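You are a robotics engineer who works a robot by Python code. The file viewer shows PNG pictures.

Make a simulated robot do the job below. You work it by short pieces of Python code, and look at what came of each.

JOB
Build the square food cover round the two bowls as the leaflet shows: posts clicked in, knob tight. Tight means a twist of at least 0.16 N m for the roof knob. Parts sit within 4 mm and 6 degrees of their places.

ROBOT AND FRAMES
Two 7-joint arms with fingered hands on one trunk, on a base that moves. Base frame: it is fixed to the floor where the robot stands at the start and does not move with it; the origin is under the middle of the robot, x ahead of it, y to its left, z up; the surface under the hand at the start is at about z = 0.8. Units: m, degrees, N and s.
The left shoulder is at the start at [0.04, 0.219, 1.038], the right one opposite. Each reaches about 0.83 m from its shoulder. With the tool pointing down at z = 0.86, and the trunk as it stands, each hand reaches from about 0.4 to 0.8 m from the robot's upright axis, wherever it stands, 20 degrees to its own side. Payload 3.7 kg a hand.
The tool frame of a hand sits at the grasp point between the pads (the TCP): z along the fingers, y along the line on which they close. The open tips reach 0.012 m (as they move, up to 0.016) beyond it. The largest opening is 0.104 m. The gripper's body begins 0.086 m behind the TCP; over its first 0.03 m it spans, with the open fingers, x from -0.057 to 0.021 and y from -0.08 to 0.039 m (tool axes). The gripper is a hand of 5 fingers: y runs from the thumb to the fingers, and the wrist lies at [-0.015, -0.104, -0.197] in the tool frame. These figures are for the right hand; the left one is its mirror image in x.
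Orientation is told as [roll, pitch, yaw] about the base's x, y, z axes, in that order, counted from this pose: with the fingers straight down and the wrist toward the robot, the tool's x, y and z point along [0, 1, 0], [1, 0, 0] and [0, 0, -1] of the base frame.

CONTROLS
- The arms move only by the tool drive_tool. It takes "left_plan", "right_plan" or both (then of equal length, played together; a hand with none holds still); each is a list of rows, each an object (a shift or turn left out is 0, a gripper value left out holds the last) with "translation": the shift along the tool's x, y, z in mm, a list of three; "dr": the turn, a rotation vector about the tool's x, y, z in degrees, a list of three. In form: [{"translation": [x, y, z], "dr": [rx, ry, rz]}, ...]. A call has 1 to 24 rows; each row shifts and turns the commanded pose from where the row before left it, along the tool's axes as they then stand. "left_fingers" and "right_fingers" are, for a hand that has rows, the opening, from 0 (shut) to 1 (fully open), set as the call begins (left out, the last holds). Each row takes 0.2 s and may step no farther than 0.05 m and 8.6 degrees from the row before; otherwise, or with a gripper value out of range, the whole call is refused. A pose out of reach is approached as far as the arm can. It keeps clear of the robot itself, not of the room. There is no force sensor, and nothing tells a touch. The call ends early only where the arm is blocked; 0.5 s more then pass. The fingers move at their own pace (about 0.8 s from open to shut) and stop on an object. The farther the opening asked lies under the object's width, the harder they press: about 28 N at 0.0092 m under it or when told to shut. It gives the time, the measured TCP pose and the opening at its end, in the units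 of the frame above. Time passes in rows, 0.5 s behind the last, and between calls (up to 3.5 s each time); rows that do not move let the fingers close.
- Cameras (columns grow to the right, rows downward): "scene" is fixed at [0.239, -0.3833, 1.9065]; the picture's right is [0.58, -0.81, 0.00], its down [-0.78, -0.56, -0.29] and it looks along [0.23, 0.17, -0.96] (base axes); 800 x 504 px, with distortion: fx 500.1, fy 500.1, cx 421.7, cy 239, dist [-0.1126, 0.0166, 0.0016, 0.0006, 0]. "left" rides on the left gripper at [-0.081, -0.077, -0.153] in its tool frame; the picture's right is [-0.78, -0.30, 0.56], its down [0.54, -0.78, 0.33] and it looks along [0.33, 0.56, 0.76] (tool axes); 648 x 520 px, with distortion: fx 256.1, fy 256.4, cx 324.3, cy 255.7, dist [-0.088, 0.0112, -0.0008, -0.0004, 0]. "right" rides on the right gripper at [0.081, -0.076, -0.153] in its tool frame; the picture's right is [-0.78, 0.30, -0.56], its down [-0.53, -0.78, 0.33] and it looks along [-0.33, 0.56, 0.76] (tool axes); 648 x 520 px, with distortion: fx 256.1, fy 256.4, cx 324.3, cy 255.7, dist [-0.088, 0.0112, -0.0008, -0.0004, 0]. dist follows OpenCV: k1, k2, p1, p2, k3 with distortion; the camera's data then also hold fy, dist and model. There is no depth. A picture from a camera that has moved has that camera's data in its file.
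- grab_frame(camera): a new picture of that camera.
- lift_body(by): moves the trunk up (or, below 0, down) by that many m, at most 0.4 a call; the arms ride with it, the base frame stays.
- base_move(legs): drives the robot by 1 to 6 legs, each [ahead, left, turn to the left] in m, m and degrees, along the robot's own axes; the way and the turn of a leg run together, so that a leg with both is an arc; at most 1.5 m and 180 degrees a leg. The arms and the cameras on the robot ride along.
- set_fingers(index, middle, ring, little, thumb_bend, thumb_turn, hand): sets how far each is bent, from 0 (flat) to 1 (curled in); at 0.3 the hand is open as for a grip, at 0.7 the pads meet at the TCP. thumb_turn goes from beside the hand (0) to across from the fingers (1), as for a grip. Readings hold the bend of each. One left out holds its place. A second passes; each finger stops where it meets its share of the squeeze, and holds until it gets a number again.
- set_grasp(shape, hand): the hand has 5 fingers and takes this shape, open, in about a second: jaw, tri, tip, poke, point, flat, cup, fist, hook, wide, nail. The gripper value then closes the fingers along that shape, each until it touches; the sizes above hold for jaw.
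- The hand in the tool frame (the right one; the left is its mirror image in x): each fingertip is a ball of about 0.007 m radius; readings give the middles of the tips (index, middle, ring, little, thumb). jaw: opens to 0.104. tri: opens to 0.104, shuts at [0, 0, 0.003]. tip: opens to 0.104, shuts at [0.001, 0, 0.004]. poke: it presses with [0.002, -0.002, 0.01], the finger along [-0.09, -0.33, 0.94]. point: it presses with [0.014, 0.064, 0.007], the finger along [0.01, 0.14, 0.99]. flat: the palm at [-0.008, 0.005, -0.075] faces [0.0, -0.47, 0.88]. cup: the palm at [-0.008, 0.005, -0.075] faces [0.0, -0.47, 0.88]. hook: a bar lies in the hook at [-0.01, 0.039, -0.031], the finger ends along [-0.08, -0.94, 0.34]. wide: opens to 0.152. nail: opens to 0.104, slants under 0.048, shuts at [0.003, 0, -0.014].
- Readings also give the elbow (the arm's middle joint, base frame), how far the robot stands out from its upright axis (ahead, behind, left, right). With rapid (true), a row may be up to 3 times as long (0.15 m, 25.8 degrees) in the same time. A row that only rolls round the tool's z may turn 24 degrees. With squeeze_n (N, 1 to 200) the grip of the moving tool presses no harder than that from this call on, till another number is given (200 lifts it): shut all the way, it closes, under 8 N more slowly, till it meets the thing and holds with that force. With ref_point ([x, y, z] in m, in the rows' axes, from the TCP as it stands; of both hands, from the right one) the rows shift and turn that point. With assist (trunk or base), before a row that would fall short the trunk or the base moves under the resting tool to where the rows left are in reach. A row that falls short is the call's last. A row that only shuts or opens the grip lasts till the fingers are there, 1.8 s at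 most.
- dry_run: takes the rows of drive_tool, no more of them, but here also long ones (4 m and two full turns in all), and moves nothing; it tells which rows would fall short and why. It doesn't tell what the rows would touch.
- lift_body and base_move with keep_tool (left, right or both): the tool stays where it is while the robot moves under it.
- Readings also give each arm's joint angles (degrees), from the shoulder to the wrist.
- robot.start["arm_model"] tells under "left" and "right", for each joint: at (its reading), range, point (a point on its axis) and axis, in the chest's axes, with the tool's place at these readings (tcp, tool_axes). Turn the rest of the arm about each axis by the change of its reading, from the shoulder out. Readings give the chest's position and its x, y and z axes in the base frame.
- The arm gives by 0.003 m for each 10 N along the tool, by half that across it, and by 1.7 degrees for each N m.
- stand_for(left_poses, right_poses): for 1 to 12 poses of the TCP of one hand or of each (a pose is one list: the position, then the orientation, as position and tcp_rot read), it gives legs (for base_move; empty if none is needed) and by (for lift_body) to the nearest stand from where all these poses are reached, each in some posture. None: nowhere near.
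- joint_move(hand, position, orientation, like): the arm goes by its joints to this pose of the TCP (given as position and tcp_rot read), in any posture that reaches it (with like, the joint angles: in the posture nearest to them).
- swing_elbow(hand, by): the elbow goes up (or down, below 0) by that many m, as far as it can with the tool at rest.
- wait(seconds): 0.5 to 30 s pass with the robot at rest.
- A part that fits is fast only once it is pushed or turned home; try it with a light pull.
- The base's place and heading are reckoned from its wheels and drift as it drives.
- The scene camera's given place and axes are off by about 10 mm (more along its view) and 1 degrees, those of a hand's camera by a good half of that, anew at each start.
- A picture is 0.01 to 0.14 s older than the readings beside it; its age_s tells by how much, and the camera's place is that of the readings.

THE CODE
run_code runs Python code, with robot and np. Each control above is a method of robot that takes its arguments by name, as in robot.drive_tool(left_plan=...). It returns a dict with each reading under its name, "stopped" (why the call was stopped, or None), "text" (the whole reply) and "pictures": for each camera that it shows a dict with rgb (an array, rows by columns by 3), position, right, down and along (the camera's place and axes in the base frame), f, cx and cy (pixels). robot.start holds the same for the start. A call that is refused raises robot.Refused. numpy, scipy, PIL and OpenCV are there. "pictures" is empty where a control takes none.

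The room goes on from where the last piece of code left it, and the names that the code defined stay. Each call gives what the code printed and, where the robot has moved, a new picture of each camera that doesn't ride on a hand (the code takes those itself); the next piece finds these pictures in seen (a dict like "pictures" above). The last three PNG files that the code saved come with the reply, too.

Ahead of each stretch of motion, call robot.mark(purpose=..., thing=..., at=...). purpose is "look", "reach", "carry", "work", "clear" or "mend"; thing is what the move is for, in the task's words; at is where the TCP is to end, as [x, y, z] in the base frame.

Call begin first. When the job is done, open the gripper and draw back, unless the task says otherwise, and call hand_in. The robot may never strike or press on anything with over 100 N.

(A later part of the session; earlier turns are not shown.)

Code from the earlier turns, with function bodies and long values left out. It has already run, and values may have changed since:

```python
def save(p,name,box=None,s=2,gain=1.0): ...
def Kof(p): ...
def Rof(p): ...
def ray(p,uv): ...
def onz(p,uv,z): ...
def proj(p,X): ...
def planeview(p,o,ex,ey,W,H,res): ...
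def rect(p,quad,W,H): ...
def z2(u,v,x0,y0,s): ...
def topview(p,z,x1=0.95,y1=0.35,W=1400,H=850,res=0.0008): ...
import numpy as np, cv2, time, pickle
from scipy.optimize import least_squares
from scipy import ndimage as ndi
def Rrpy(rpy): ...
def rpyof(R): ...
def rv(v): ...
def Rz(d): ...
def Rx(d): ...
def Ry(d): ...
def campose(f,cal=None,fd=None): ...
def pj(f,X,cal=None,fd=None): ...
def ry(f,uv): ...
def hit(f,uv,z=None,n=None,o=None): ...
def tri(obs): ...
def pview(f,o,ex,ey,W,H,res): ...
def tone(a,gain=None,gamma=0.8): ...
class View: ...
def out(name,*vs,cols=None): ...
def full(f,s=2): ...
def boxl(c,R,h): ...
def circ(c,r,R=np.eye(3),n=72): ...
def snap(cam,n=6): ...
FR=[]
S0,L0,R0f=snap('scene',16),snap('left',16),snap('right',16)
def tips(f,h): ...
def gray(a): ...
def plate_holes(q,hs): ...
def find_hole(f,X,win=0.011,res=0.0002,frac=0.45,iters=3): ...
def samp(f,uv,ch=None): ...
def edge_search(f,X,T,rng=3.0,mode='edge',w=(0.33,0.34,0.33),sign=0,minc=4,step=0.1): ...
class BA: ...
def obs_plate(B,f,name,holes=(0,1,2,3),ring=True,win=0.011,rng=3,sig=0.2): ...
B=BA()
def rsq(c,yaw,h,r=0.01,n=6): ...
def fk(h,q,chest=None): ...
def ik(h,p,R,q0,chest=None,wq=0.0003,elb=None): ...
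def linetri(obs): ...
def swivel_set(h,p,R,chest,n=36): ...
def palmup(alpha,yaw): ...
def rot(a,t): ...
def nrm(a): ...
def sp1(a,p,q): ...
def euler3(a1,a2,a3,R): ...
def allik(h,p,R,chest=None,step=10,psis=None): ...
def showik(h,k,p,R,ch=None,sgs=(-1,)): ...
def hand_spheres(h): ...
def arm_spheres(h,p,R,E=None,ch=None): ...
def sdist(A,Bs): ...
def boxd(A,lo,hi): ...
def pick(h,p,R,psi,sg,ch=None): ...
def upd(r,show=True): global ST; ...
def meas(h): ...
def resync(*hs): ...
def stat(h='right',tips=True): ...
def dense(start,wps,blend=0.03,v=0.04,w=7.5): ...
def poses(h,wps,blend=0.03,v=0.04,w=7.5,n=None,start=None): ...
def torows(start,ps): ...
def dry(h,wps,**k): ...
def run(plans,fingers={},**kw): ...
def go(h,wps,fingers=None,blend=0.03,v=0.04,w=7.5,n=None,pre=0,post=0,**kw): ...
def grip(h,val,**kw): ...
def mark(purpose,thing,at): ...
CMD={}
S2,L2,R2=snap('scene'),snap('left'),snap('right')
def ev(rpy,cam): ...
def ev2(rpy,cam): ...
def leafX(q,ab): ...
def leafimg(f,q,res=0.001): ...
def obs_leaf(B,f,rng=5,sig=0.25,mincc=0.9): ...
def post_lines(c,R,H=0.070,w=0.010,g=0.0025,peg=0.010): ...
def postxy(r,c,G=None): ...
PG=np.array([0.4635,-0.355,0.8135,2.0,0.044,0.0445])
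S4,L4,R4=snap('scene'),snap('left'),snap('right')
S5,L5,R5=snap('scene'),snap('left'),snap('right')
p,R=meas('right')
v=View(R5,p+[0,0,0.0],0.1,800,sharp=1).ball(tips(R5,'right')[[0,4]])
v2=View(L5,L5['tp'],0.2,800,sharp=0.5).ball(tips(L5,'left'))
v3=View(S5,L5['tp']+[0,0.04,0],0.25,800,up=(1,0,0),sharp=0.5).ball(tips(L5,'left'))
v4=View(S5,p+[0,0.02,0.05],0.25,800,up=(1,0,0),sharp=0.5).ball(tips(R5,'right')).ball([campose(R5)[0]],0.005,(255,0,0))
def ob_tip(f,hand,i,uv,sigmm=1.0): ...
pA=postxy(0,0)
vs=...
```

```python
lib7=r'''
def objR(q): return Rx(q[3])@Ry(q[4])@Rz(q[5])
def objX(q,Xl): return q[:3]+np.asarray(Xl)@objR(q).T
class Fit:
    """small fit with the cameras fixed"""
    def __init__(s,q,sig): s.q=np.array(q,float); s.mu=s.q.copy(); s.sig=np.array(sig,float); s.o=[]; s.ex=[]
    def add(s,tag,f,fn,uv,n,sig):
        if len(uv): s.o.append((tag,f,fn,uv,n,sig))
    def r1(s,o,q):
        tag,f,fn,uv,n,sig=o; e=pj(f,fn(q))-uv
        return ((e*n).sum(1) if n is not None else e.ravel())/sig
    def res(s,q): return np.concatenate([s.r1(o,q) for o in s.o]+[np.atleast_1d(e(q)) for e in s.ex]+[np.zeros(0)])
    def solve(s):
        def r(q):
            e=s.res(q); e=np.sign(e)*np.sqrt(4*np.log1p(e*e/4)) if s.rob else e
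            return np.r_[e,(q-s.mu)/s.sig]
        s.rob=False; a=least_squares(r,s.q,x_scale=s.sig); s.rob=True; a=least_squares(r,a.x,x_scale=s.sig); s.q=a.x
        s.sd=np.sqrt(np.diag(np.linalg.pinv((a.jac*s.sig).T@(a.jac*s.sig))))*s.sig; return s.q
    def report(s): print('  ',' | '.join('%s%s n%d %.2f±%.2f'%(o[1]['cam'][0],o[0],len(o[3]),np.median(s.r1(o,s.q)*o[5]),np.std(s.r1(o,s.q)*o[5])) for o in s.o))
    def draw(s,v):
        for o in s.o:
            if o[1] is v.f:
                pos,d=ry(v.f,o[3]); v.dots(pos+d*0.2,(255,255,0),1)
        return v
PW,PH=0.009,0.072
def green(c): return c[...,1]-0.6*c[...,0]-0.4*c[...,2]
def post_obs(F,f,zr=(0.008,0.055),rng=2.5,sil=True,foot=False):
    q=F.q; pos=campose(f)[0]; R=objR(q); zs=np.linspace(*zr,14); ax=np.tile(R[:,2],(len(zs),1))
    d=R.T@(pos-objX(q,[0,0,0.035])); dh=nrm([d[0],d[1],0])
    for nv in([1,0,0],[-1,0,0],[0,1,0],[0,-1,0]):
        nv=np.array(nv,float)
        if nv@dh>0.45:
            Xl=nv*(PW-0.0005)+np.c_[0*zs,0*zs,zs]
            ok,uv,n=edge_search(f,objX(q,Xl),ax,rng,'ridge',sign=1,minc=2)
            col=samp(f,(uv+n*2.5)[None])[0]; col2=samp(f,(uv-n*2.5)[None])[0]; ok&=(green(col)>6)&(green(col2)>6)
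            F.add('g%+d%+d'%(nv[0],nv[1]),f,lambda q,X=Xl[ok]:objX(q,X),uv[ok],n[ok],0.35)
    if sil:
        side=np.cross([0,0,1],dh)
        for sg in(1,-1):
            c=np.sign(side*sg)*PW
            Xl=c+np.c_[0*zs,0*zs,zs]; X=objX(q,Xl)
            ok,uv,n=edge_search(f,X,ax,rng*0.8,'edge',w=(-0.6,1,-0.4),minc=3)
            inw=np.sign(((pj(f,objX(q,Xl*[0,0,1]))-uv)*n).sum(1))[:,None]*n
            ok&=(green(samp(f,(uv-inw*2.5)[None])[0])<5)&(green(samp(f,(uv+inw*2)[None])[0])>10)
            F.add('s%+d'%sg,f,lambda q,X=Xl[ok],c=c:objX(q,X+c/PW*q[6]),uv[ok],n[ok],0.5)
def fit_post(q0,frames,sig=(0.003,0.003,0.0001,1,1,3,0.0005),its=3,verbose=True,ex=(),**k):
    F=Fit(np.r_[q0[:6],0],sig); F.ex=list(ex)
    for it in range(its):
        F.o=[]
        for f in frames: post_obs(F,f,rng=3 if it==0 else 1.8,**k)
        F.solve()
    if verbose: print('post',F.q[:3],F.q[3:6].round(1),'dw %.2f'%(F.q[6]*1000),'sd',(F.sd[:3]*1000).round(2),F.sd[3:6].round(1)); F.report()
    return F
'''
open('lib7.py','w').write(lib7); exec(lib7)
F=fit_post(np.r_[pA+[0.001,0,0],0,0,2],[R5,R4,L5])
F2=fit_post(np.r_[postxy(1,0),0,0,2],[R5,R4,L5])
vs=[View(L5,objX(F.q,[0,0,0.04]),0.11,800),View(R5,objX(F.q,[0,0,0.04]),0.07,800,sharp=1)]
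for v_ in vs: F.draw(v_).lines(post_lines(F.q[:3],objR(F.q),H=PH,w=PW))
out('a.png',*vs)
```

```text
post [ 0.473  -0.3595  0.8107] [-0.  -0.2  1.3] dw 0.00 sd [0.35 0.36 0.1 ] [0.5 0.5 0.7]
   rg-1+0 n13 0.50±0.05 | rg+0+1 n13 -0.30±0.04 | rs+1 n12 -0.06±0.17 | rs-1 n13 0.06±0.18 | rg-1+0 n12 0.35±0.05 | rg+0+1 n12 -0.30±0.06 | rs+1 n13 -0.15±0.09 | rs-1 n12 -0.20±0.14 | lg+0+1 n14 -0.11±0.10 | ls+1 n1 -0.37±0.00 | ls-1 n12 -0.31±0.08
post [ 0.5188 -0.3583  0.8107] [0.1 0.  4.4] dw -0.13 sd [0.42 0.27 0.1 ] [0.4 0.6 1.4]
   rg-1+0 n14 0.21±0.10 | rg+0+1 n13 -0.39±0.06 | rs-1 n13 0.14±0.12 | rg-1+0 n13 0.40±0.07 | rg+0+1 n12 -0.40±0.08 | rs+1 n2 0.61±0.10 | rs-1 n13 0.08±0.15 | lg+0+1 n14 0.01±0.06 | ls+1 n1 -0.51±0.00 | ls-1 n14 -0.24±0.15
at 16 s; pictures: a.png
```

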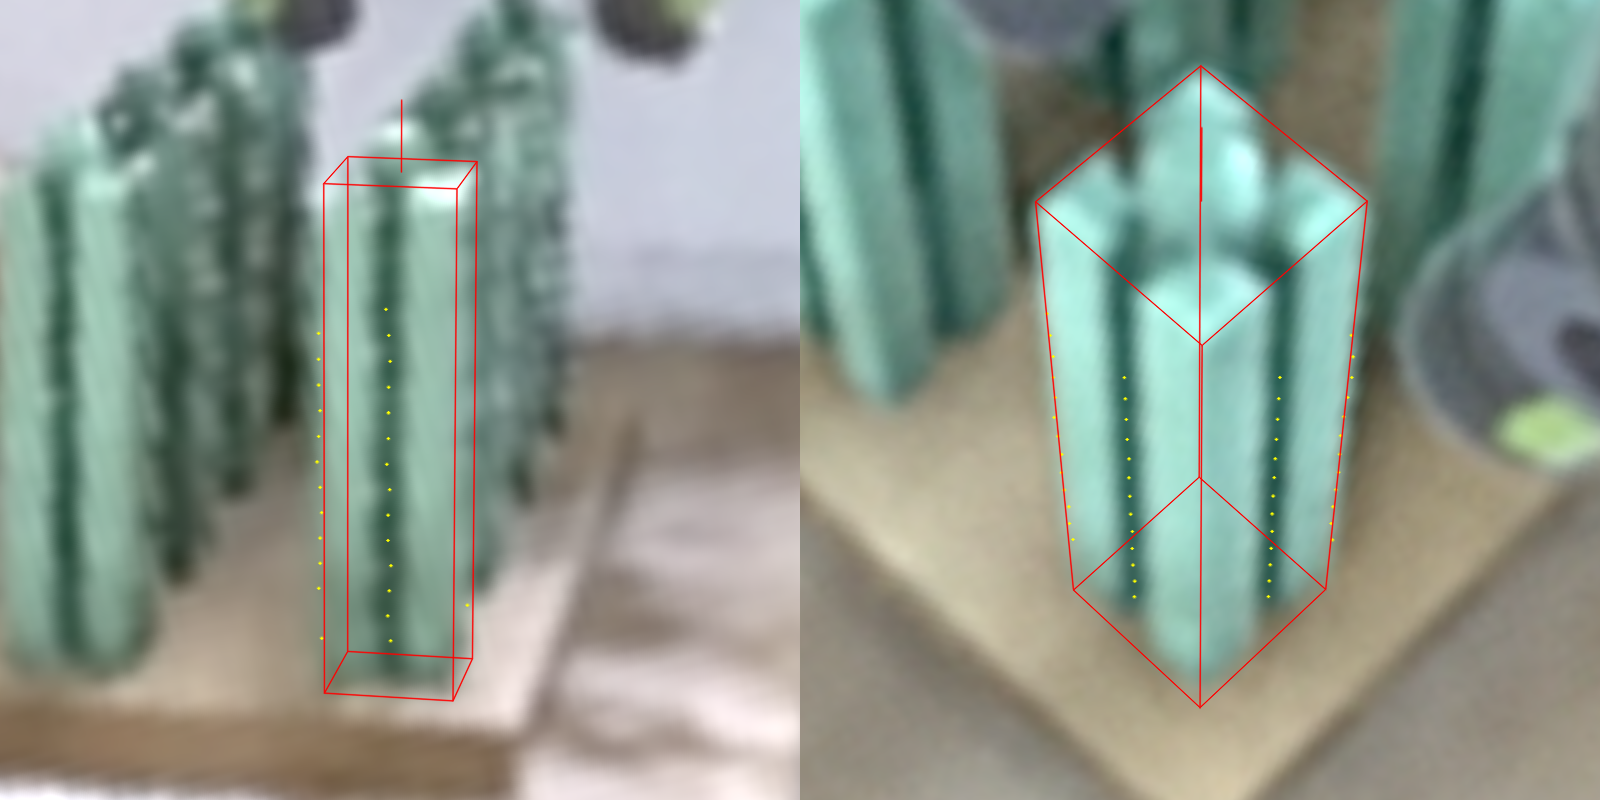

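```python
lib7=lib7.replace('PW,PH=0.009,0.072','PW,PH=0.0092,0.0705').replace('(PW-0.0005)','(PW-0.0001)'); open('lib7.py','w').write(lib7); exec(lib7)
PG=np.array([0.473,-0.3595,0.8113,2.1,0.044,0.0452])
Rg=Rrpy([0,0,2.2]); PINCH=np.array([0.001,-0.0005,0])
tg=np.r_[PG[:2],0.871]-Rg@PINCH
mark('reach','first post',tg)
go('right',[(tg+[0,0,0.028],Rg),(tg,Rg)],fingers=0.265,v=0.012,blend=0.008); stat()
L6,R6=snap('left'),snap('right')
vs=[View(L6,tg+[0,0,-0.015],0.12,800),View(R6,tg+[0,0,-0.01],0.08,800,sharp=1)]
for v_ in vs: v_.ball(tips(R6,'right')[[0,4]])
out('a.png',*vs)
F=fit_post(np.r_[PG[:3],0,0,2],[R6,L6],zr=(0.008,0.045))
print('post in tool',meas('right')[1].T@(objX(F.q,[0,0,0.057])-meas('right')[0]))
```

```text
right t=17.0 [ 0.4728 -0.3606  0.8687] [0.1, -0.2, 2.2] err mm [-0.7 -0.1 -2.3] deg [ 0.11 -0.2   0.  ] gap 0.025 elb [0.1134, -0.4985, 1.1489] q [22, 88, -40, 117, 57, -43, 39] chest [0.0518, 0.0384, 1.1629]
   bend [0.59, 0.93, 0.95, 0.96, 0.6, 1.0] tips [[0.4, 21.0, 4.4], [-9.5, -3.7, -47.2], [-24.6, -7.3, -55.4], [-36.1, -8.1, -62.4], [0.5, -21.6, 3.1]]
post [ 0.4741 -0.3622  0.8113] [ 0.  -0.  -0.1] dw 0.24 sd [0.42 0.33 0.1 ] [0.6 0.6 1.8]
   rg-1+0 n14 0.10±0.04 | rg+0+1 n14 -0.09±0.03 | rs-1 n14 0.01±0.09 | lg+0+1 n14 -0.01±0.07 | ls+1 n1 -0.42±0.00 | ls-1 n14 -0.14±0.08
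post in tool [-0.0016  0.0012  0.0004]
at 17 s; pictures: scene, a.png
```

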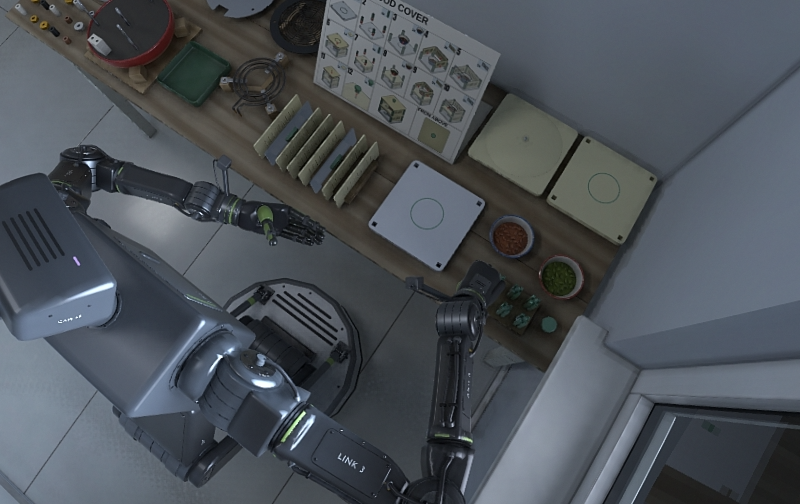

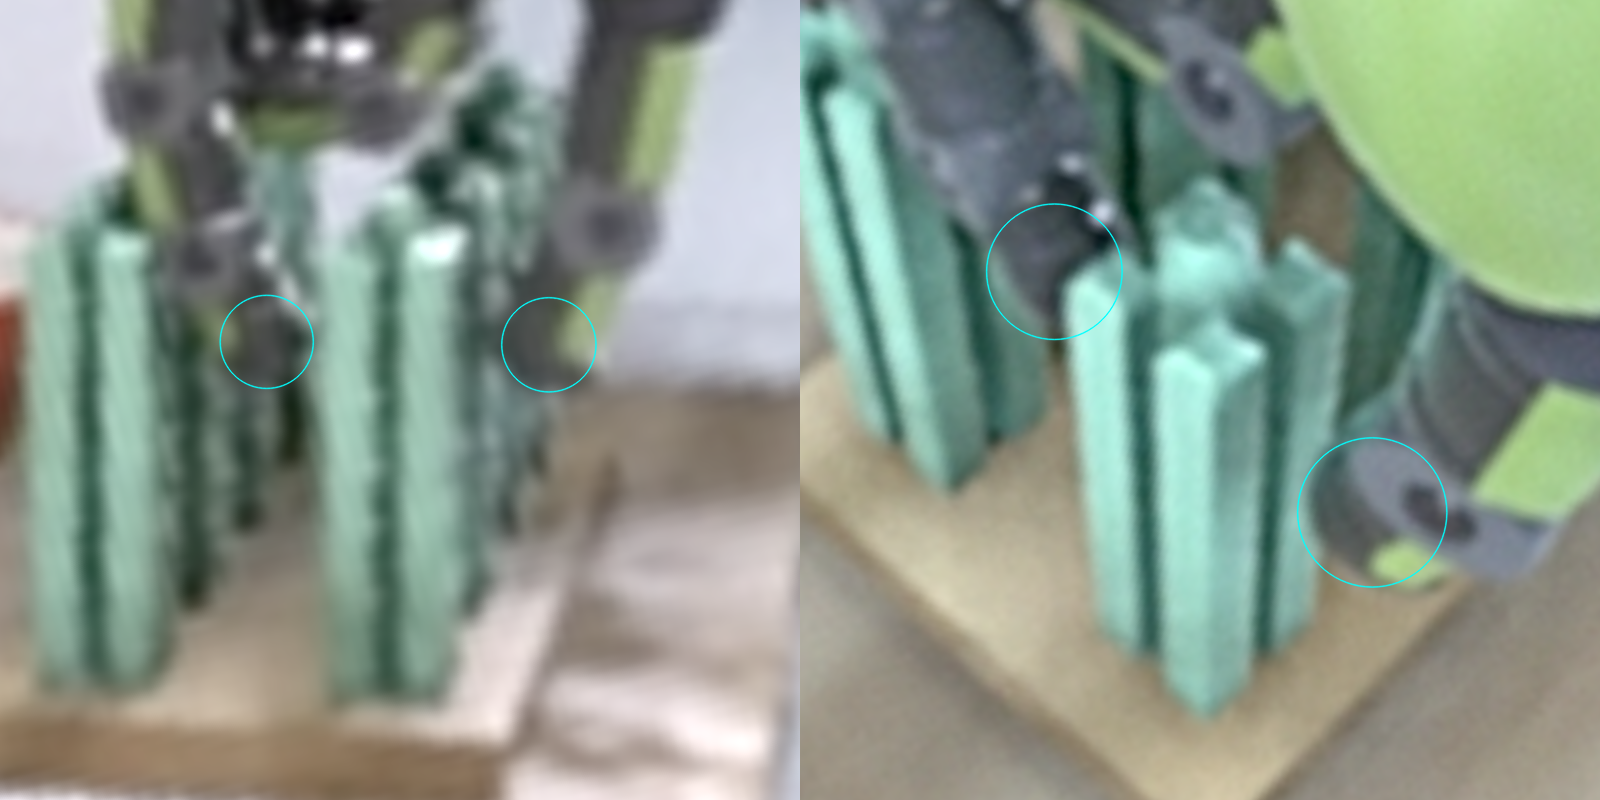

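```python
def reg(frames,free=(),plates=('base',),holes=(0,1,2,3),ring=True,verbose=True,leaf=True):
    b=BA(); b.warm=True
    for k in B.P:
        if not k.startswith('fd'): b.P[k]=B.P[k].copy()
    for k in free: b.pri[k]=(b.P[k].copy(),np.array([0.01,0.01,0.0002,3]))
    fix=[k for k in b.P if k not in free]
    for it in range(2):
        got=[]
        for f in frames:
            g=[]
            for nm in plates: g+=obs_plate(b,f,nm,holes=holes if nm!='mid' or MIDFREE else (0,2),ring=ring and (nm!='mid' or MIDFREE),win=0.013,rng=3 if it==0 else 2)
            if leaf and f['cam']=='right': g.append(('leaf',obs_leaf(b,f)))
            got.append(g)
        b.solve(iters=3,fix=fix,verbose=False)
    for k in free: B.P[k]=b.P[k].copy()
    if verbose:
        for f,g in zip(frames,got): print(f['id'],f['cam'],[x[0] if not isinstance(x[0],str) else x for x in g],'fd',None if 'fd' not in f else ((f['fd'][:3]*1000).round(1),np.degrees(f['fd'][3:]).round(2)))
        for k in free: print(k,B.P[k])
    return b
MIDFREE=False
b=reg([R6,L6]); b.report()
F=fit_post(np.r_[PG[:3],0,0,2],[R6,L6],zr=(0.008,0.045))
def truetcp(f): 
    fd=f.get('fd',np.zeros(6)); return f['tp']+fd[:3],rv(fd[3:])@f['tR']
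p,R=truetcp(R6); print('post in tool',R.T@(objX(F.q,[0,0,0.057])-p))
```

```text
17 right [0, 1, 3, ('ring', 36), ('leaf', 0)] fd (array([ 0.6,  0.1, -0.2]), array([-0.09,  0.06,  0.  ]))
16 left [0, 2, 3, ('ring', 31)] fd (array([-0.3, -0.2,  0.1]), array([-0.07,  0.01, -0.07]))
(17, 'right') {'baseh': (6, 0.11), 'baser': (36, 0.15)}
(16, 'left') {'baseh': (6, 0.11), 'baser': (31, 0.12)}
post [ 0.4735 -0.3608  0.8113] [0.  0.1 1.8] dw -0.06 sd [0.37 0.33 0.1 ] [0.6 0.6 1.5]
   rg-1+0 n14 -0.10±0.05 | rg+0+1 n14 -0.00±0.05 | rs-1 n14 0.03±0.10 | lg+0+1 n14 0.10±0.06 | ls+1 n2 -0.02±0.20 | ls-1 n14 -0.10±0.08
post in tool [-0.0003  0.0002  0.0002]
at 17 s; pictures: none, as the robot has not moved
```

```python
grip('right',0.0); stat()
H=plate_holes(B.P['base'],B.P['dims'][0]); print(H)
p0=CMD['right'][0]; tg=np.r_[H[2][:2],0.899]-Rg@np.array([0.0005,0,0])
mark('carry','first post to the near left hole',tg)
wps=[(p0+[0,0,0.018],Rg,0.010),(p0+[0,0.003,0.04],Rg,0.02),(tg+[0,-0.01,0.012],Rg,0.04),(tg,Rg,0.015)]
go('right',wps,blend=[0.005,0.02,0.015]); stat()
S7,L7,R7=snap('scene'),snap('left'),snap('right')
b=reg([R7,L7,S7],holes=(0,1,3))
p,R=truetcp(R7)
F=fit_post(np.r_[p+R@[0.0005,0,0.0574],0,0,2],[R7,L7],sig=(0.003,0.003,0.0001,3,3,5,0.0005),zr=(0.004,0.045))
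print('post in tool: top',R.T@(objX(F.q,[0,0,0.057])-p),'foot',R.T@(F.q[:3]-p))
vs=[View(L7,objX(F.q,[0,0,0.035]),0.125,800),View(R7,objX(F.q,[0,0,0.035]),0.08,800,sharp=1)]
for v_ in vs: F.draw(v_)
out('a.png',*vs)
```

```text
right t=18.3 [ 0.4731 -0.3606  0.8689] [0.1, -0.2, 2.2] err mm [-0.4 -0.1 -2.1] deg [ 0.11 -0.2   0.  ] gap 0.0075 elb [0.1134, -0.4985, 1.1489] q [22, 88, -40, 117, 57, -43, 39] chest [0.0519, 0.0385, 1.1629]
   bend [0.7, 0.96, 0.98, 1.0, 0.67, 1.0] tips [[2.9, 8.5, 4.2], [-9.6, -2.7, -52.2], [-24.4, -7.0, -59.9], [-36.8, -7.7, -66.0], [0.2, -9.6, 1.8]]
[[ 0.6499 -0.094   0.8182]
 [ 0.6565 -0.2678  0.8182]
 [ 0.4761 -0.1006  0.8182]
 [ 0.4827 -0.2744  0.8182]]
right t=21.6 [ 0.4768 -0.1017  0.8995] [0.0, -0.1, 2.2] err mm [ 0.7 -0.6  0.5] deg [ 0.  -0.1 -0. ] gap 0.0055 elb [0.2706, -0.3716, 0.9848] q [43, 40, -51, 130, 30, -98, 60] chest [0.052, 0.039, 1.1627]
   bend [0.7, 1.0, 1.0, 1.0, 0.68, 1.0] tips [[1.6, 7.1, 4.0], [-9.1, -2.2, -58.4], [-24.0, -4.3, -65.9], [-37.2, -6.6, -69.9], [-1.5, -9.2, 1.4]]
20 right [0, 3, ('leaf', 14)] fd (array([-0.1, -0.2, -0.3]), array([-0.02,  0.02,  0.  ]))
19 left [0, 3, ('ring', 33)] fd (array([0.5, 0.1, 0. ]), array([-0.  , -0.08,  0.14]))
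18 scene [0, 1, 3, ('ring', 36)] fd None
post [ 0.4772 -0.101   0.8418] [0.2 0.  1.9] dw -0.00 sd [1.74 2.07 0.1 ] [2.3 2.1 4.2]
   rg-1+0 n4 -0.01±0.27 | ls+1 n2 0.00±0.35
post in tool: top [0.0006 0.0006 0.0004] foot [0.0008 0.0004 0.0574]
at 22 s; pictures: scene, a.png
```

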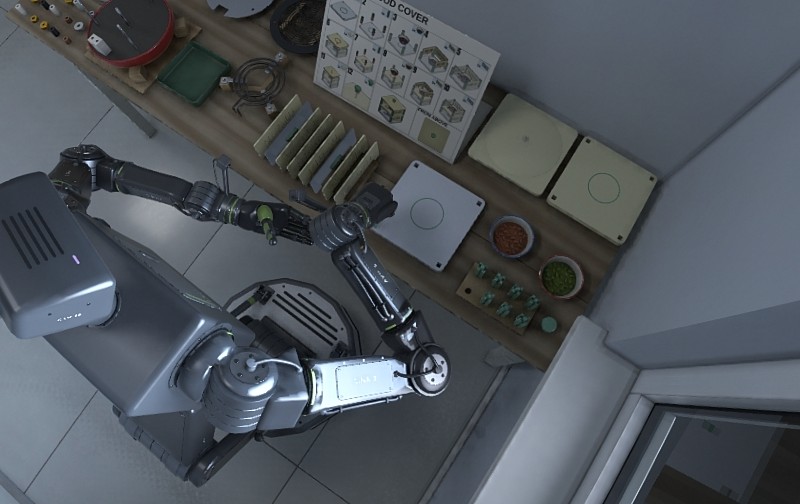

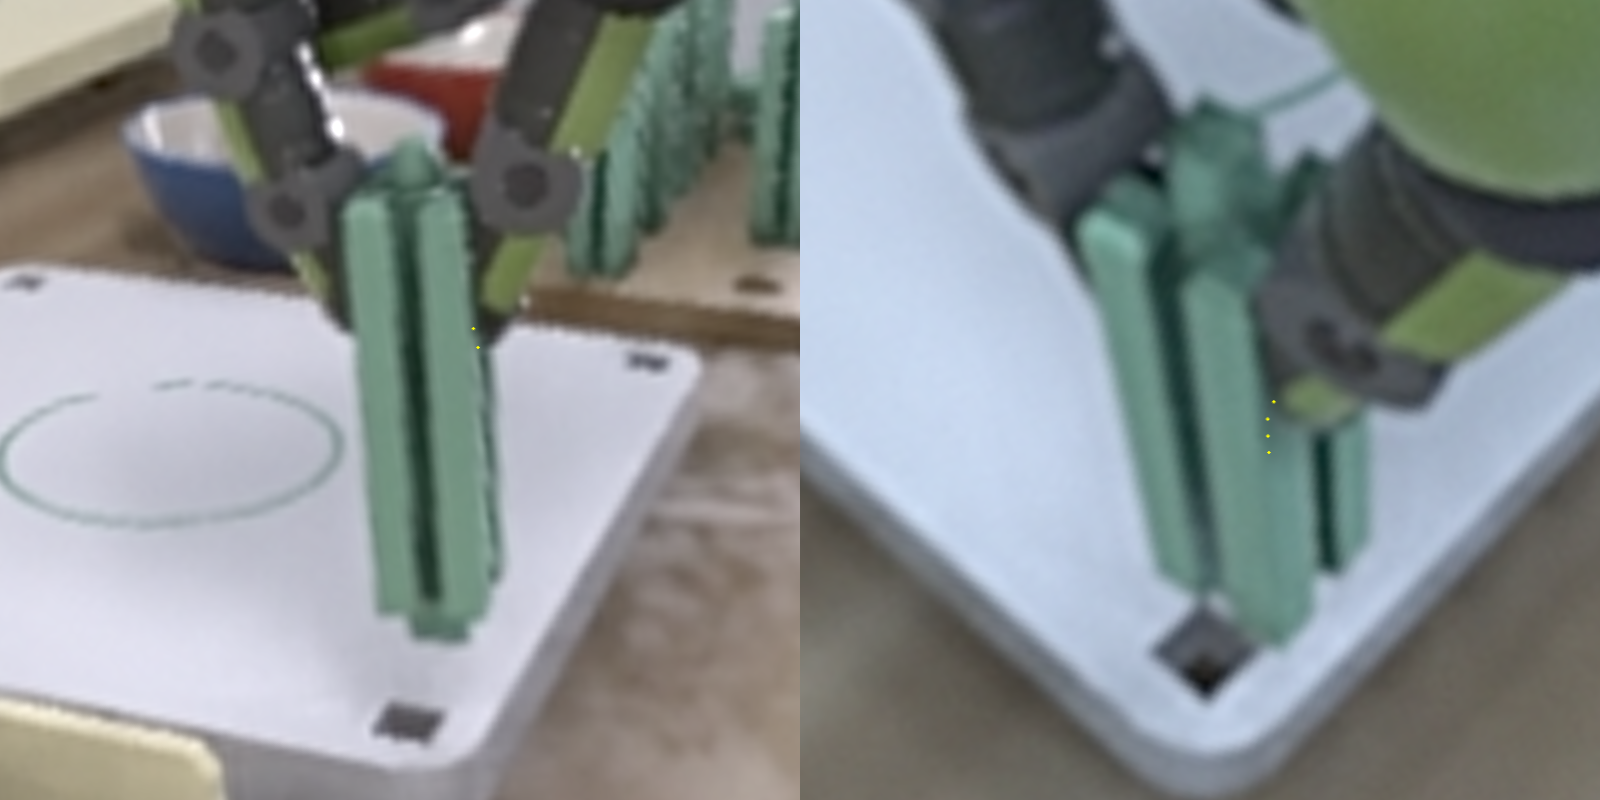

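```python
lib8=r'''
def post_coarse(top,frames,ztop=0.057,yaw=2,tr=9,zr=(0.004,0.04)):
    """search tilts about the pinch point"""
    maps=[]
    for f in frames:
        g=gray(f['img']); maps.append((cv2.GaussianBlur(g,(0,0),2.5)-cv2.GaussianBlur(g,(0,0),0.8))/(cv2.GaussianBlur(g,(0,0),3)+20)*(cv2.GaussianBlur(green(f['img']),(0,0),2.0)>8))
    zs=np.linspace(*zr,12); best=(-1e9,None)
    G=[]
    for f in frames:
        dh=campose(f)[0]-top; dh=nrm([dh[0],dh[1],0])
        G.append(np.vstack([np.array(nv)*PW+np.c_[0*zs,0*zs,zs-ztop] for nv in([1,0,0],[-1,0,0],[0,1,0],[0,-1,0]) if (Rz(yaw)@nv)@dh>0.45]))
    offs=np.array([[a,b,0] for a in(-0.002,-0.001,0,0.001,0.002) for b in(-0.002,-0.001,0,0.001,0.002)])
    for rx in np.arange(-tr,tr+.1,1.0):
        for ry_ in np.arange(-tr,tr+.1,1.0):
            R=Rx(rx)@Ry(ry_)@Rz(yaw); sc=np.zeros(len(offs))
            for f,M,g in zip(frames,maps,G):
                u=pj(f,(top+g@R.T)[None]+offs[:,None]); sc+=ndi.map_coordinates(M,[u[:,1],u[:,0]],order=1).reshape(len(offs),-1).sum(1)
            sc-=0.0005*(rx*rx+ry_*ry_); k=np.argmax(sc)
            if sc[k]>best[0]: best=(sc[k],np.r_[top+offs[k]-R[:,2]*ztop,rx,ry_,yaw])
    return best[1]
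TW,TL=0.0045,0.008
def tenon_lines(q): return boxl(objX(q,[0,0,-TL/2]),objR(q),[TW,TW,TL/2])
def foot_obs(F,f,rng=2.5):
    """bottom edges of the ribs on the faces turned to the camera"""
    q=F.q; R=objR(q); d=R.T@(campose(f)[0]-q[:3]); dh=nrm([d[0],d[1],0])
    for nv in([1,0,0],[-1,0,0],[0,1,0],[0,-1,0]):
        nv=np.array(nv,float)
        if nv@dh>0.45:
            t=np.cross([0,0,1],nv); Xl=nv*PW+np.array([-0.0075,-0.0065,-0.0055,0.0055,0.0065,0.0075])[:,None]*t
            ok,uv,n=edge_search(f,objX(q,Xl),np.tile(R@t,(6,1)),rng,'edge',w=(-0.6,1,-0.4),minc=2)
            inw=np.sign(((pj(f,objX(q,Xl+[0,0,0.005]))-uv)*n).sum(1))[:,None]*n
            ok&=(green(samp(f,(uv-inw*2)[None])[0])<6)&(green(samp(f,(uv+inw*2)[None])[0])>10)
            F.add('f%+d%+d'%(nv[0],nv[1]),f,lambda q,X=Xl[ok]:objX(q,X),uv[ok],n[ok],0.5)
def held_post(fR,fL,ztop=0.057,zsig=0.002,show=True,name='a.png',q0=None,hole=None):
    p,R=truetcp(fR); fs=[fR]+([fL] if fL is not None else [])
    if q0 is None: q0=post_coarse(p+R@[0.0005,-0.0005,0],fs,ztop,rpyof(R)[2])
    F=Fit(np.r_[q0[:6],0],(0.003,0.003,zsig,3,3,6,0.0003))
    for it in range(4):
        F.o=[]
        for f in fs:
            post_obs(F,f,zr=(0.004,0.05) if f is fL else (0.004,0.04),rng=3 if it==0 else 1.8)
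            if it>0: foot_obs(F,f,3 if it==1 else 2)
        F.solve()
    print('post foot',F.q[:3],F.q[3:6].round(1),'sd',(F.sd[:3]*1000).round(2),F.sd[3:6].round(1)); F.report()
    print('   in tool mm: top',(R.T@(objX(F.q,[0,0,ztop])-p)*1000).round(1),'foot',(R.T@(F.q[:3]-p)*1000).round(1),'axis',np.degrees(R.T@objR(F.q)[:,2])[:2].round(1))
    if show:
        vs=[View(f,objX(F.q,[0,0,0.03]),0.12 if f is fL else 0.075,800,sharp=0.7) for f in fs]
        for v in vs:
            F.draw(v).lines(post_lines(F.q[:3],objR(F.q),H=PH,w=PW,peg=0.008)[4:]).lines(tenon_lines(F.q),(0,0,255))
            if hole is not None: v.line(rsq(hole[:3],hole[3],0.00525,0.0001,2),(255,0,255))
        out(name,*vs)
    return F
'''
open('lib8.py','w').write(lib8); exec(lib8)
F=held_post(R7,L7,hole=np.r_[H[2],2.2])
out('b.png',View(L7,H[2]+[0,0,0.015],0.05,800,sharp=0.7),View(R7,H[2]+[0,0,0.003],0.03,800,sharp=1.5))
```

```text
post foot [ 0.4725 -0.107   0.8421] [-5.3  1.2 10.4] sd [0.17 0.21 0.38] [0.4 0.4 0.6]
   rg-1+0 n13 -0.29±0.14 | rg+0+1 n12 0.11±0.48 | rs+1 n9 -0.06±0.15 | rs-1 n14 0.11±0.15 | rf-1+0 n6 -0.41±0.20 | rf+0+1 n6 -0.00±0.22 | lg+0+1 n14 0.29±0.15 | ls+1 n3 0.27±0.08 | ls-1 n14 -0.17±0.18 | lf+0+1 n4 0.21±0.11
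   in tool mm: top [ 0.2 -3.1  0.3] foot [-4.9 -4.5 57. ] axis [5.2 1.5]
at 22 s; pictures: a.png, b.png
```

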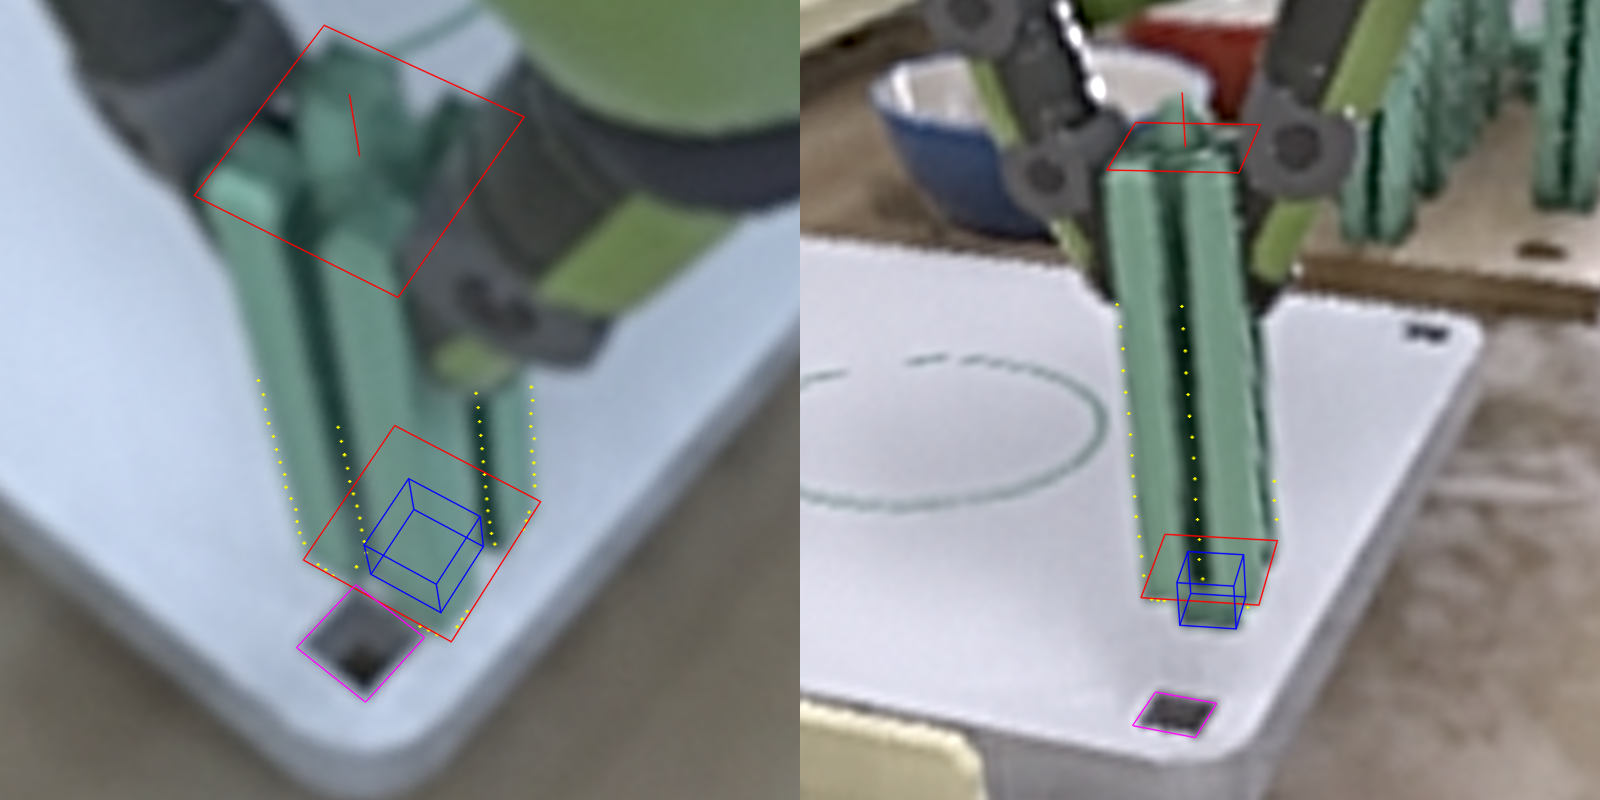

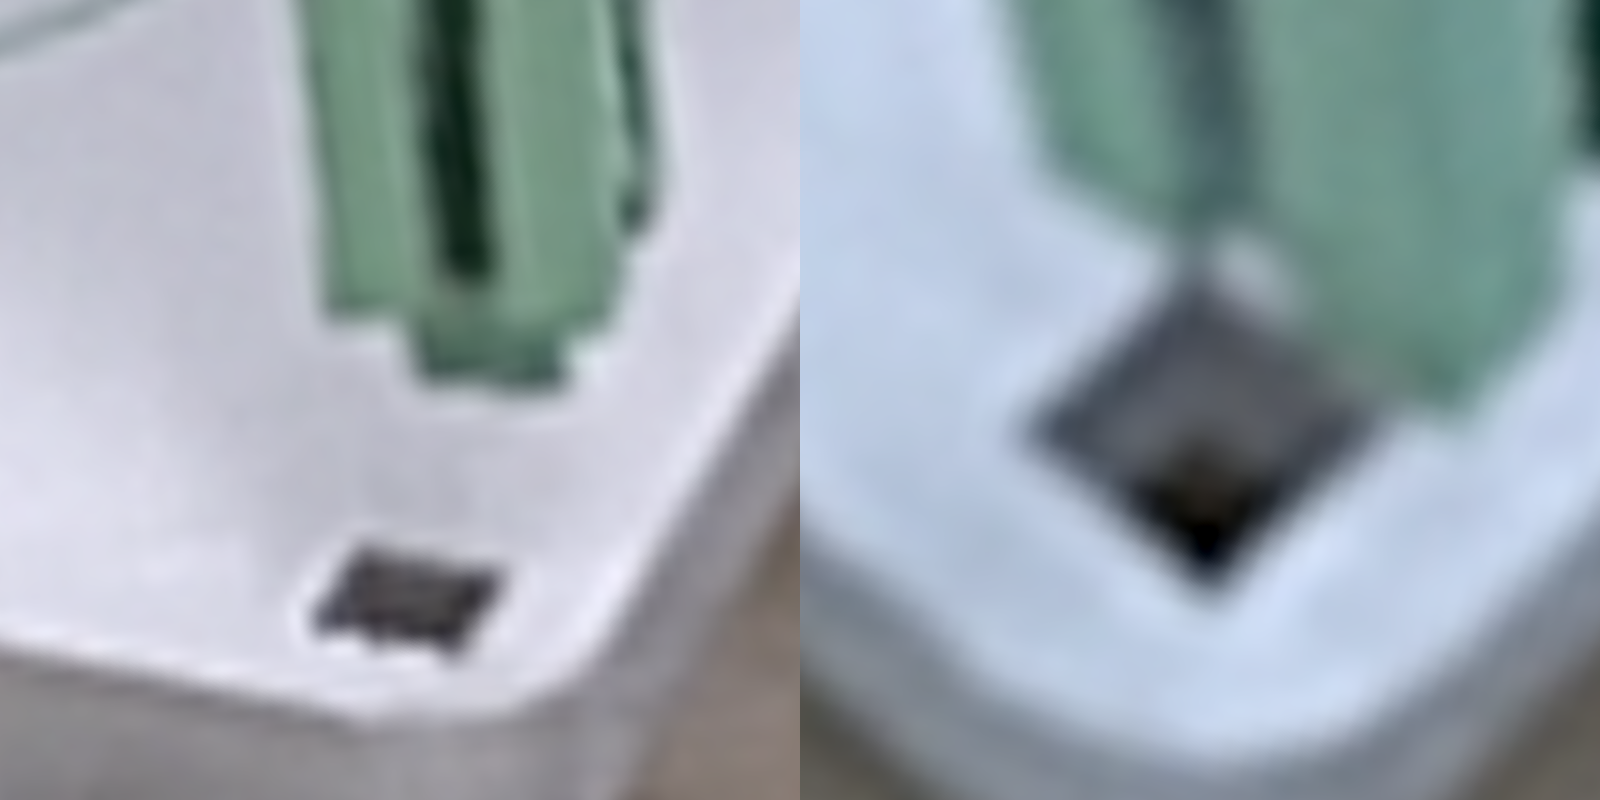

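```python
def shift_to(h,pq,Rq,pd,Rd):
    """commanded pose that brings a held thing from (pq,Rq) to (pd,Rd)"""
    D=Rd@Rq.T; p,R=CMD[h]; return np.array(pd)+D@(p-pq),D@R
yb=B.P['base'][3]
tp_,tR_=shift_to('right',F.q[:3],objR(F.q),H[2]+[0,0,TL+0.003],Rz(yb))
go('right',[(tp_,tR_)],n=3); stat()
L8,R8=snap('left'),snap('right')
b=reg([R8,L8],holes=(0,1,3))
F=held_post(R8,L8,hole=np.r_[H[2],yb])
print('tenon - hole mm',(objX(F.q,[0,0,-TL])-H[2])*1000)
```

```text
right t=22.5 [ 0.4792 -0.0995  0.8877] [5.3, -1.3, -6.0] err mm [0.6 0.9 1.2] deg [ 0.09  0.08 -0.02] gap 0.0056 elb [0.2579, -0.3732, 0.9721] q [38, 40, -50, 130, 24, -96, 68] chest [0.0518, 0.039, 1.1627]
   bend [0.7, 1.0, 1.0, 1.0, 0.68, 1.0] tips [[1.6, 7.1, 4.0], [-9.1, -2.2, -58.4], [-24.0, -4.3, -65.9], [-37.2, -6.6, -69.9], [-2.5, -9.4, 1.9]]
22 right [0, ('leaf', 12)] fd (array([-1. , -0. , -0.4]), array([0.02, 0.12, 0.07]))
21 left [0, 3, ('ring', 32)] fd (array([0.5, 0.1, 0.1]), array([-0.01, -0.08,  0.16]))
post foot [ 0.4765 -0.1006  0.8307] [-1.  -0.4  3.7] sd [0.18 0.21 0.4 ] [0.6 0.4 0.6]
   rg-1+0 n12 -0.41±0.08 | rg+0+1 n12 0.21±0.28 | rs+1 n10 -0.07±0.18 | rs-1 n13 -0.07±0.16 | rf-1+0 n6 -0.40±0.40 | rf+0+1 n6 -0.13±0.16 | lg+0+1 n14 0.66±0.60 | ls+1 n2 1.02±0.01 | ls-1 n14 0.24±0.33 | lf+0+1 n4 0.24±0.04
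   in tool mm: top [-0.2 -2.  -0.4] foot [-6.4 -2.7 56.2] axis [6.2 0.7]
tenon - hole mm [ 0.4625 -0.0784  4.4459]
at 23 s; pictures: scene, a.png
```

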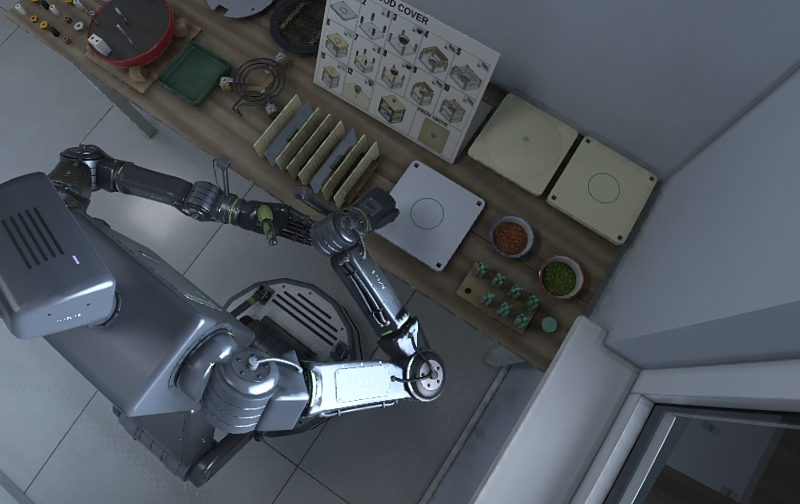

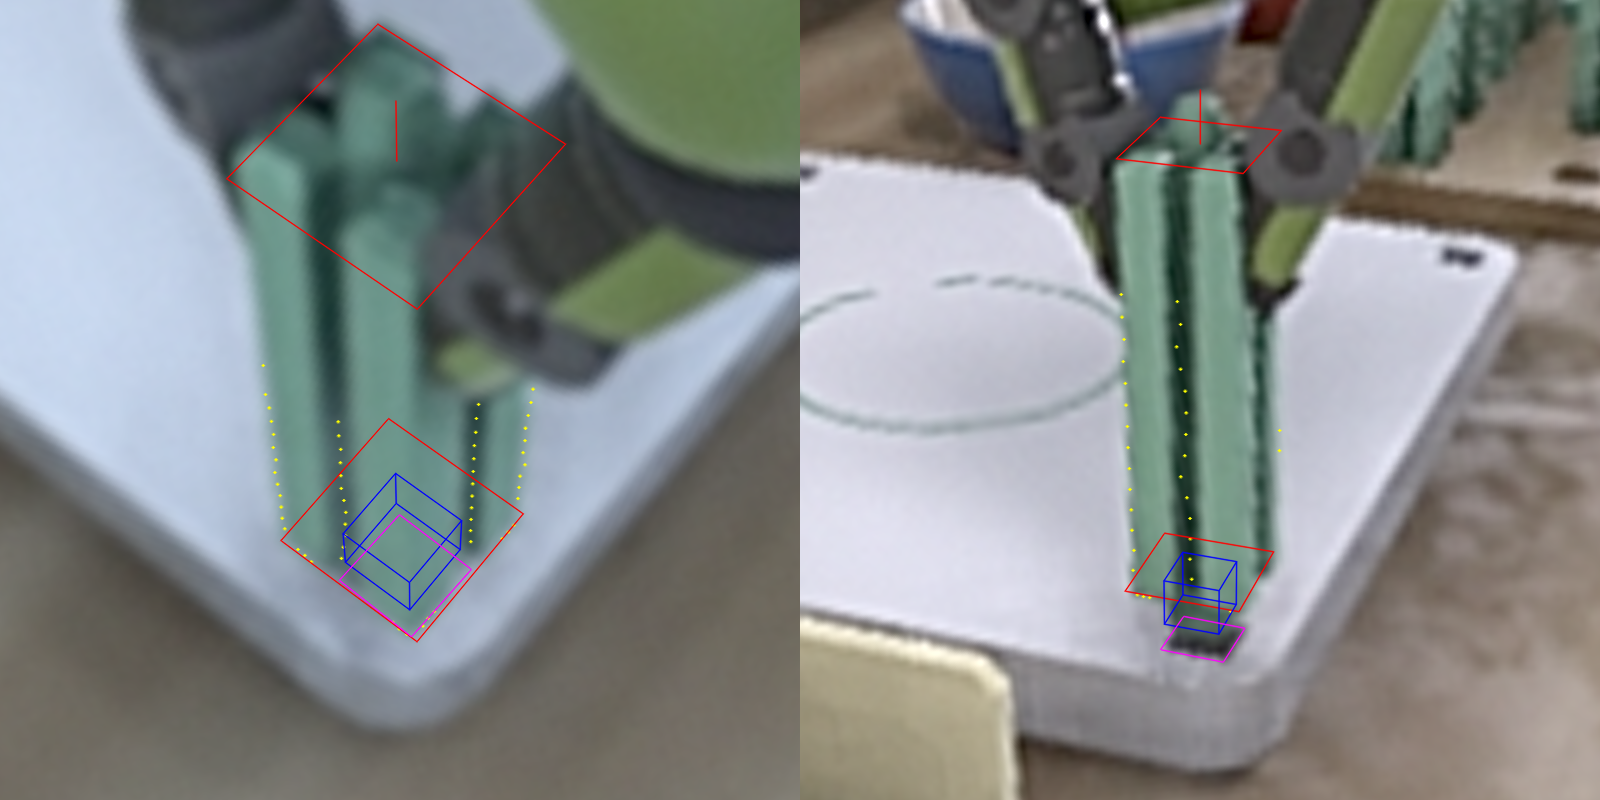

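```python
lib9=r'''
def obs_edges(B,f,name,rng=2.5,sig=0.3,sides=(0,1,2,3),dz=0.0,span=0.088,N=28,hk='half',tag='e',minc=5):
    """top outline of a plate; keeps only points where the plate's colour is inside"""
    q=B.P[name]; h=B.P[hk][0]; got=0; s_=np.linspace(-span,span,N)
    ref=np.median(samp(f,pj(f,q[:3]+np.array([[a,b,0] for a in(-0.07,-0.05,0.05,0.07) for b in(-0.07,-0.05,0,0.05,0.07)])@Rz(q[3]).T)[None])[0],axis=0)
    for k in sides:
        nv=np.array([[1,0,0],[0,1,0],[-1,0,0],[0,-1,0]][k],float); t=np.cross([0,0,1],nv)
        fn=lambda q,hh,m=slice(None),nv=nv,t=t:q[:3]+(nv*hh[0]+s_[m][:,None]*t+[0,0,dz])@Rz(q[3]).T
        X=fn(q,[h]); T=np.tile(Rz(q[3])@t,(N,1))
        u=pj(f,X); ui=pj(f,X-Rz(q[3])@nv*0.002); tt=pj(f,X+T*1e-4)-u; nn=np.c_[tt[:,1],-tt[:,0]]
        sg=int(np.sign(np.median(((ui-u)*nn).sum(1)))) or 1
        ok,uv,n=edge_search(f,X,T,rng,'edge',sign=sg,minc=minc)
        ci=samp(f,(uv+sg*n*2.5)[None])[0]; co=samp(f,(uv-sg*n*2.0)[None])[0]
        chrom=lambda c:c/(c.sum(-1,keepdims=True)+1e-6)
        ok&=(np.abs(chrom(ci)-chrom(ref)).max(1)<0.02)&(gray(ci)>0.72*gray(ref))&(green(co)<green(ref)+8)
        B.obs.pop((f['id'],name+tag+str(k)),None)
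        if ok.sum()>=4:
            B.ob(name+tag+str(k),f,[name,hk],lambda q,hh,m=ok.copy(),fn=fn:fn(q,hh,m),uv[ok],n[ok],sig); got+=ok.sum()
    return int(got)
'''
open('lib9.py','w').write(lib9); exec(lib9)
B.add('half',[0.100],[0.002])
for f in(R6,R7,R8,L6,L7,L8):
    print(f['id'],obs_plate(B,f,'base',holes={R8['id']:(0,),R7['id']:(0,2,3),L7['id']:(0,2,3),L8['id']:(0,3)}.get(f['id'],(0,1,2,3)),ring=f not in[] and f['id'] not in(R7['id'],R8['id']),win=0.012,rng=2),obs_leaf(B,f) if f['cam']=='right' else '')
print([(f['id'],obs_edges(B,f,'base')) for f in(S4,L0,R0f,R2,R4,R5,R6,R7,R8,L5,L7,L8)])
B.solve(iters=4); print(B.P['base'],B.P['half'],B.P['dims'])
for (i,key),o in B.obs.items():
    if key.startswith('basee'): r=B.r1(o)*o[5]; print(i,o[0]['cam'][0],key,len(r),'%.2f±%.2f'%(np.median(r),np.std(r)),end=' | ')
print()
for f in FR[14:]:
    if 'fd' in f: print(f['id'],f['cam'],(f['fd'][:3]*1000).round(1),np.degrees(f['fd'][3:]).round(2))
H=plate_holes(B.P['base'],B.P['dims'][0]); yb=B.P['base'][3]
F7=held_post(R7,L7,show=False)
F=held_post(R8,L8,hole=np.r_[H[2],yb]); print('tenon - hole mm',(objX(F.q,[0,0,-TL])-H[2])*1000)
u=pj(R8,objX(F.q,[0,0,0.03]))[0].astype(int)
cr=lambda f:tone(cv2.resize(f['img'][u[1]-45:u[1]+45,u[0]-45:u[0]+45],None,fx=8,fy=8,interpolation=cv2.INTER_CUBIC))
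out('b.png',cr(R7),cr(R8))
```

```text
17 [(0, np.float64(10.4)), (1, np.float64(10.6)), (3, np.float64(10.4)), ('ring', 36)] 0
20 [(0, np.float64(10.5)), (3, np.float64(10.6))] 14
22 [(0, np.float64(10.5))] 12
16 [(0, np.float64(10.5)), (2, np.float64(10.6)), (3, np.float64(11.0)), ('ring', 31)] 
19 [(0, np.float64(10.5)), (2, np.float64(11.0)), (3, np.float64(11.4)), ('ring', 33)] 
21 [(0, np.float64(10.4)), (3, np.float64(11.0)), ('ring', 32)] 
[(10, 112), (1, 72), (2, 112), (7, 112), (12, 112), (15, 106), (17, 98), (20, 0), (22, 0), (14, 109), (19, 103), (21, 98)]
scene [ 6.4188 -8.0824  6.6033] [-0.7654  0.5108  0.0652] +- [1.4 1.9 1. ] [0.1  0.07 0.04]
left [ 3.3665 -4.807   7.784 ] [-0.5263  0.1352 -0.1576] +- [0.3 0.6 0.4] [0.04 0.04 0.04]
right [ 2.1759  0.8232 17.6749] [ 0.4476  0.2007 -0.4705] +- [0.4 0.4 0.5] [0.05 0.04 0.05]
[ 0.5666 -0.1848  0.818   2.0748] [0.1003] [0.087  0.0371]
10 s basee0 28 -0.09±0.06 | 10 s basee1 28 -0.05±0.05 | 10 s basee2 28 -0.03±0.10 | 10 s basee3 28 0.05±0.09 | 1 l basee0 28 -0.07±0.08 | 1 l basee1 28 -0.09±0.35 | 1 l basee2 9 -0.10±0.07 | 1 l basee3 7 -0.12±0.04 | 2 r basee0 28 0.12±0.07 | 2 r basee1 28 -0.06±0.07 | 2 r basee2 28 0.05±0.15 | 2 r basee3 28 0.05±0.09 | 7 r basee0 28 0.15±0.08 | 7 r basee1 28 -0.04±0.09 | 7 r basee2 28 0.22±0.12 | 7 r basee3 28 -0.03±0.10 | 12 r basee0 28 0.01±0.09 | 12 r basee1 28 -0.00±0.07 | 12 r basee2 28 -0.07±0.13 | 12 r basee3 28 0.04±0.11 | 15 r basee0 28 0.01±0.06 | 15 r basee1 25 -0.05±0.09 | 15 r basee2 25 -0.05±0.08 | 15 r basee3 28 0.06±0.13 | 17 r basee0 28 0.03±0.05 | 17 r basee1 21 -0.03±0.09 | 17 r basee2 21 -0.03±0.07 | 17 r basee3 28 0.04±0.12 | 14 l basee0 28 -0.04±0.06 | 14 l basee1 28 -0.01±0.08 | 14 l basee2 28 -0.04±0.08 | 14 l basee3 25 0.10±0.10 | 19 l basee0 28 -0.03±0.07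 | 19 l basee1 28 -0.07±0.07 | 19 l basee2 28 0.06±0.08 | 19 l basee3 19 0.02±0.52 | 21 l basee0 28 0.00±0.07 | 21 l basee1 27 -0.07±0.09 | 21 l basee2 28 0.04±0.08 | 21 l basee3 15 0.10±0.51 | 
14 left [-0.7 -0.1  0.3] [-0.02  0.03 -0.09]
15 right [-0.2 -0.1  0.5] [ 0.06 -0.02 -0.04]
16 left [-0.5 -0.2  0.1] [-0.05  0.03 -0.13]
17 right [ 0.6  0.2 -0.2] [-0.05  0.04 -0.  ]
19 left [ 0.6  0.1 -0.1] [-0.01 -0.03  0.11]
20 right [ 0.2 -0.1 -0.1] [-0.03  0.01 -0.  ]
21 left [ 0.6  0.1 -0.1] [-0.01 -0.02  0.13]
22 right [-0.7 -0.  -0.2] [0.01 0.08 0.07]
post foot [ 0.4731 -0.1075  0.8415] [-5.   1.4 10.2] sd [0.17 0.21 0.38] [0.4 0.4 0.6]
   rg-1+0 n13 -0.20±0.15 | rg+0+1 n12 0.11±0.45 | rs+1 n9 -0.09±0.14 | rs-1 n14 0.10±0.16 | rf-1+0 n6 -0.31±0.15 | rf+0+1 n6 -0.01±0.20 | lg+0+1 n14 0.30±0.13 | ls+1 n3 0.15±0.05 | ls-1 n14 -0.14±0.17 | lf+0+1 n4 0.21±0.11
   in tool mm: top [-0.6 -2.6  1.2] foot [-5.5 -4.3 57.9] axis [4.9 1.7]
post foot [ 0.477  -0.1011  0.8303] [-0.6  0.1  3.5] sd [0.19 0.22 0.46] [0.6 0.4 0.6]
   rg-1+0 n12 -0.39±0.08 | rg+0+1 n13 0.21±0.24 | rs+1 n9 -0.07±0.19 | rs-1 n14 -0.04±0.17 | rf-1+0 n6 -0.38±0.37 | rf+0+1 n6 -0.11±0.19 | lg+0+1 n14 0.62±0.56 | ls+1 n2 0.91±0.00 | ls-1 n14 0.20±0.29 | lf+0+1 n3 0.36±0.07
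   in tool mm: top [-1.1 -1.4  0.1] foot [-7.  -2.6 56.8] axis [5.9 1.2]
tenon - hole mm [ 0.4774 -0.1531  4.2385]
at 23 s; pictures: a.png, b.png
```

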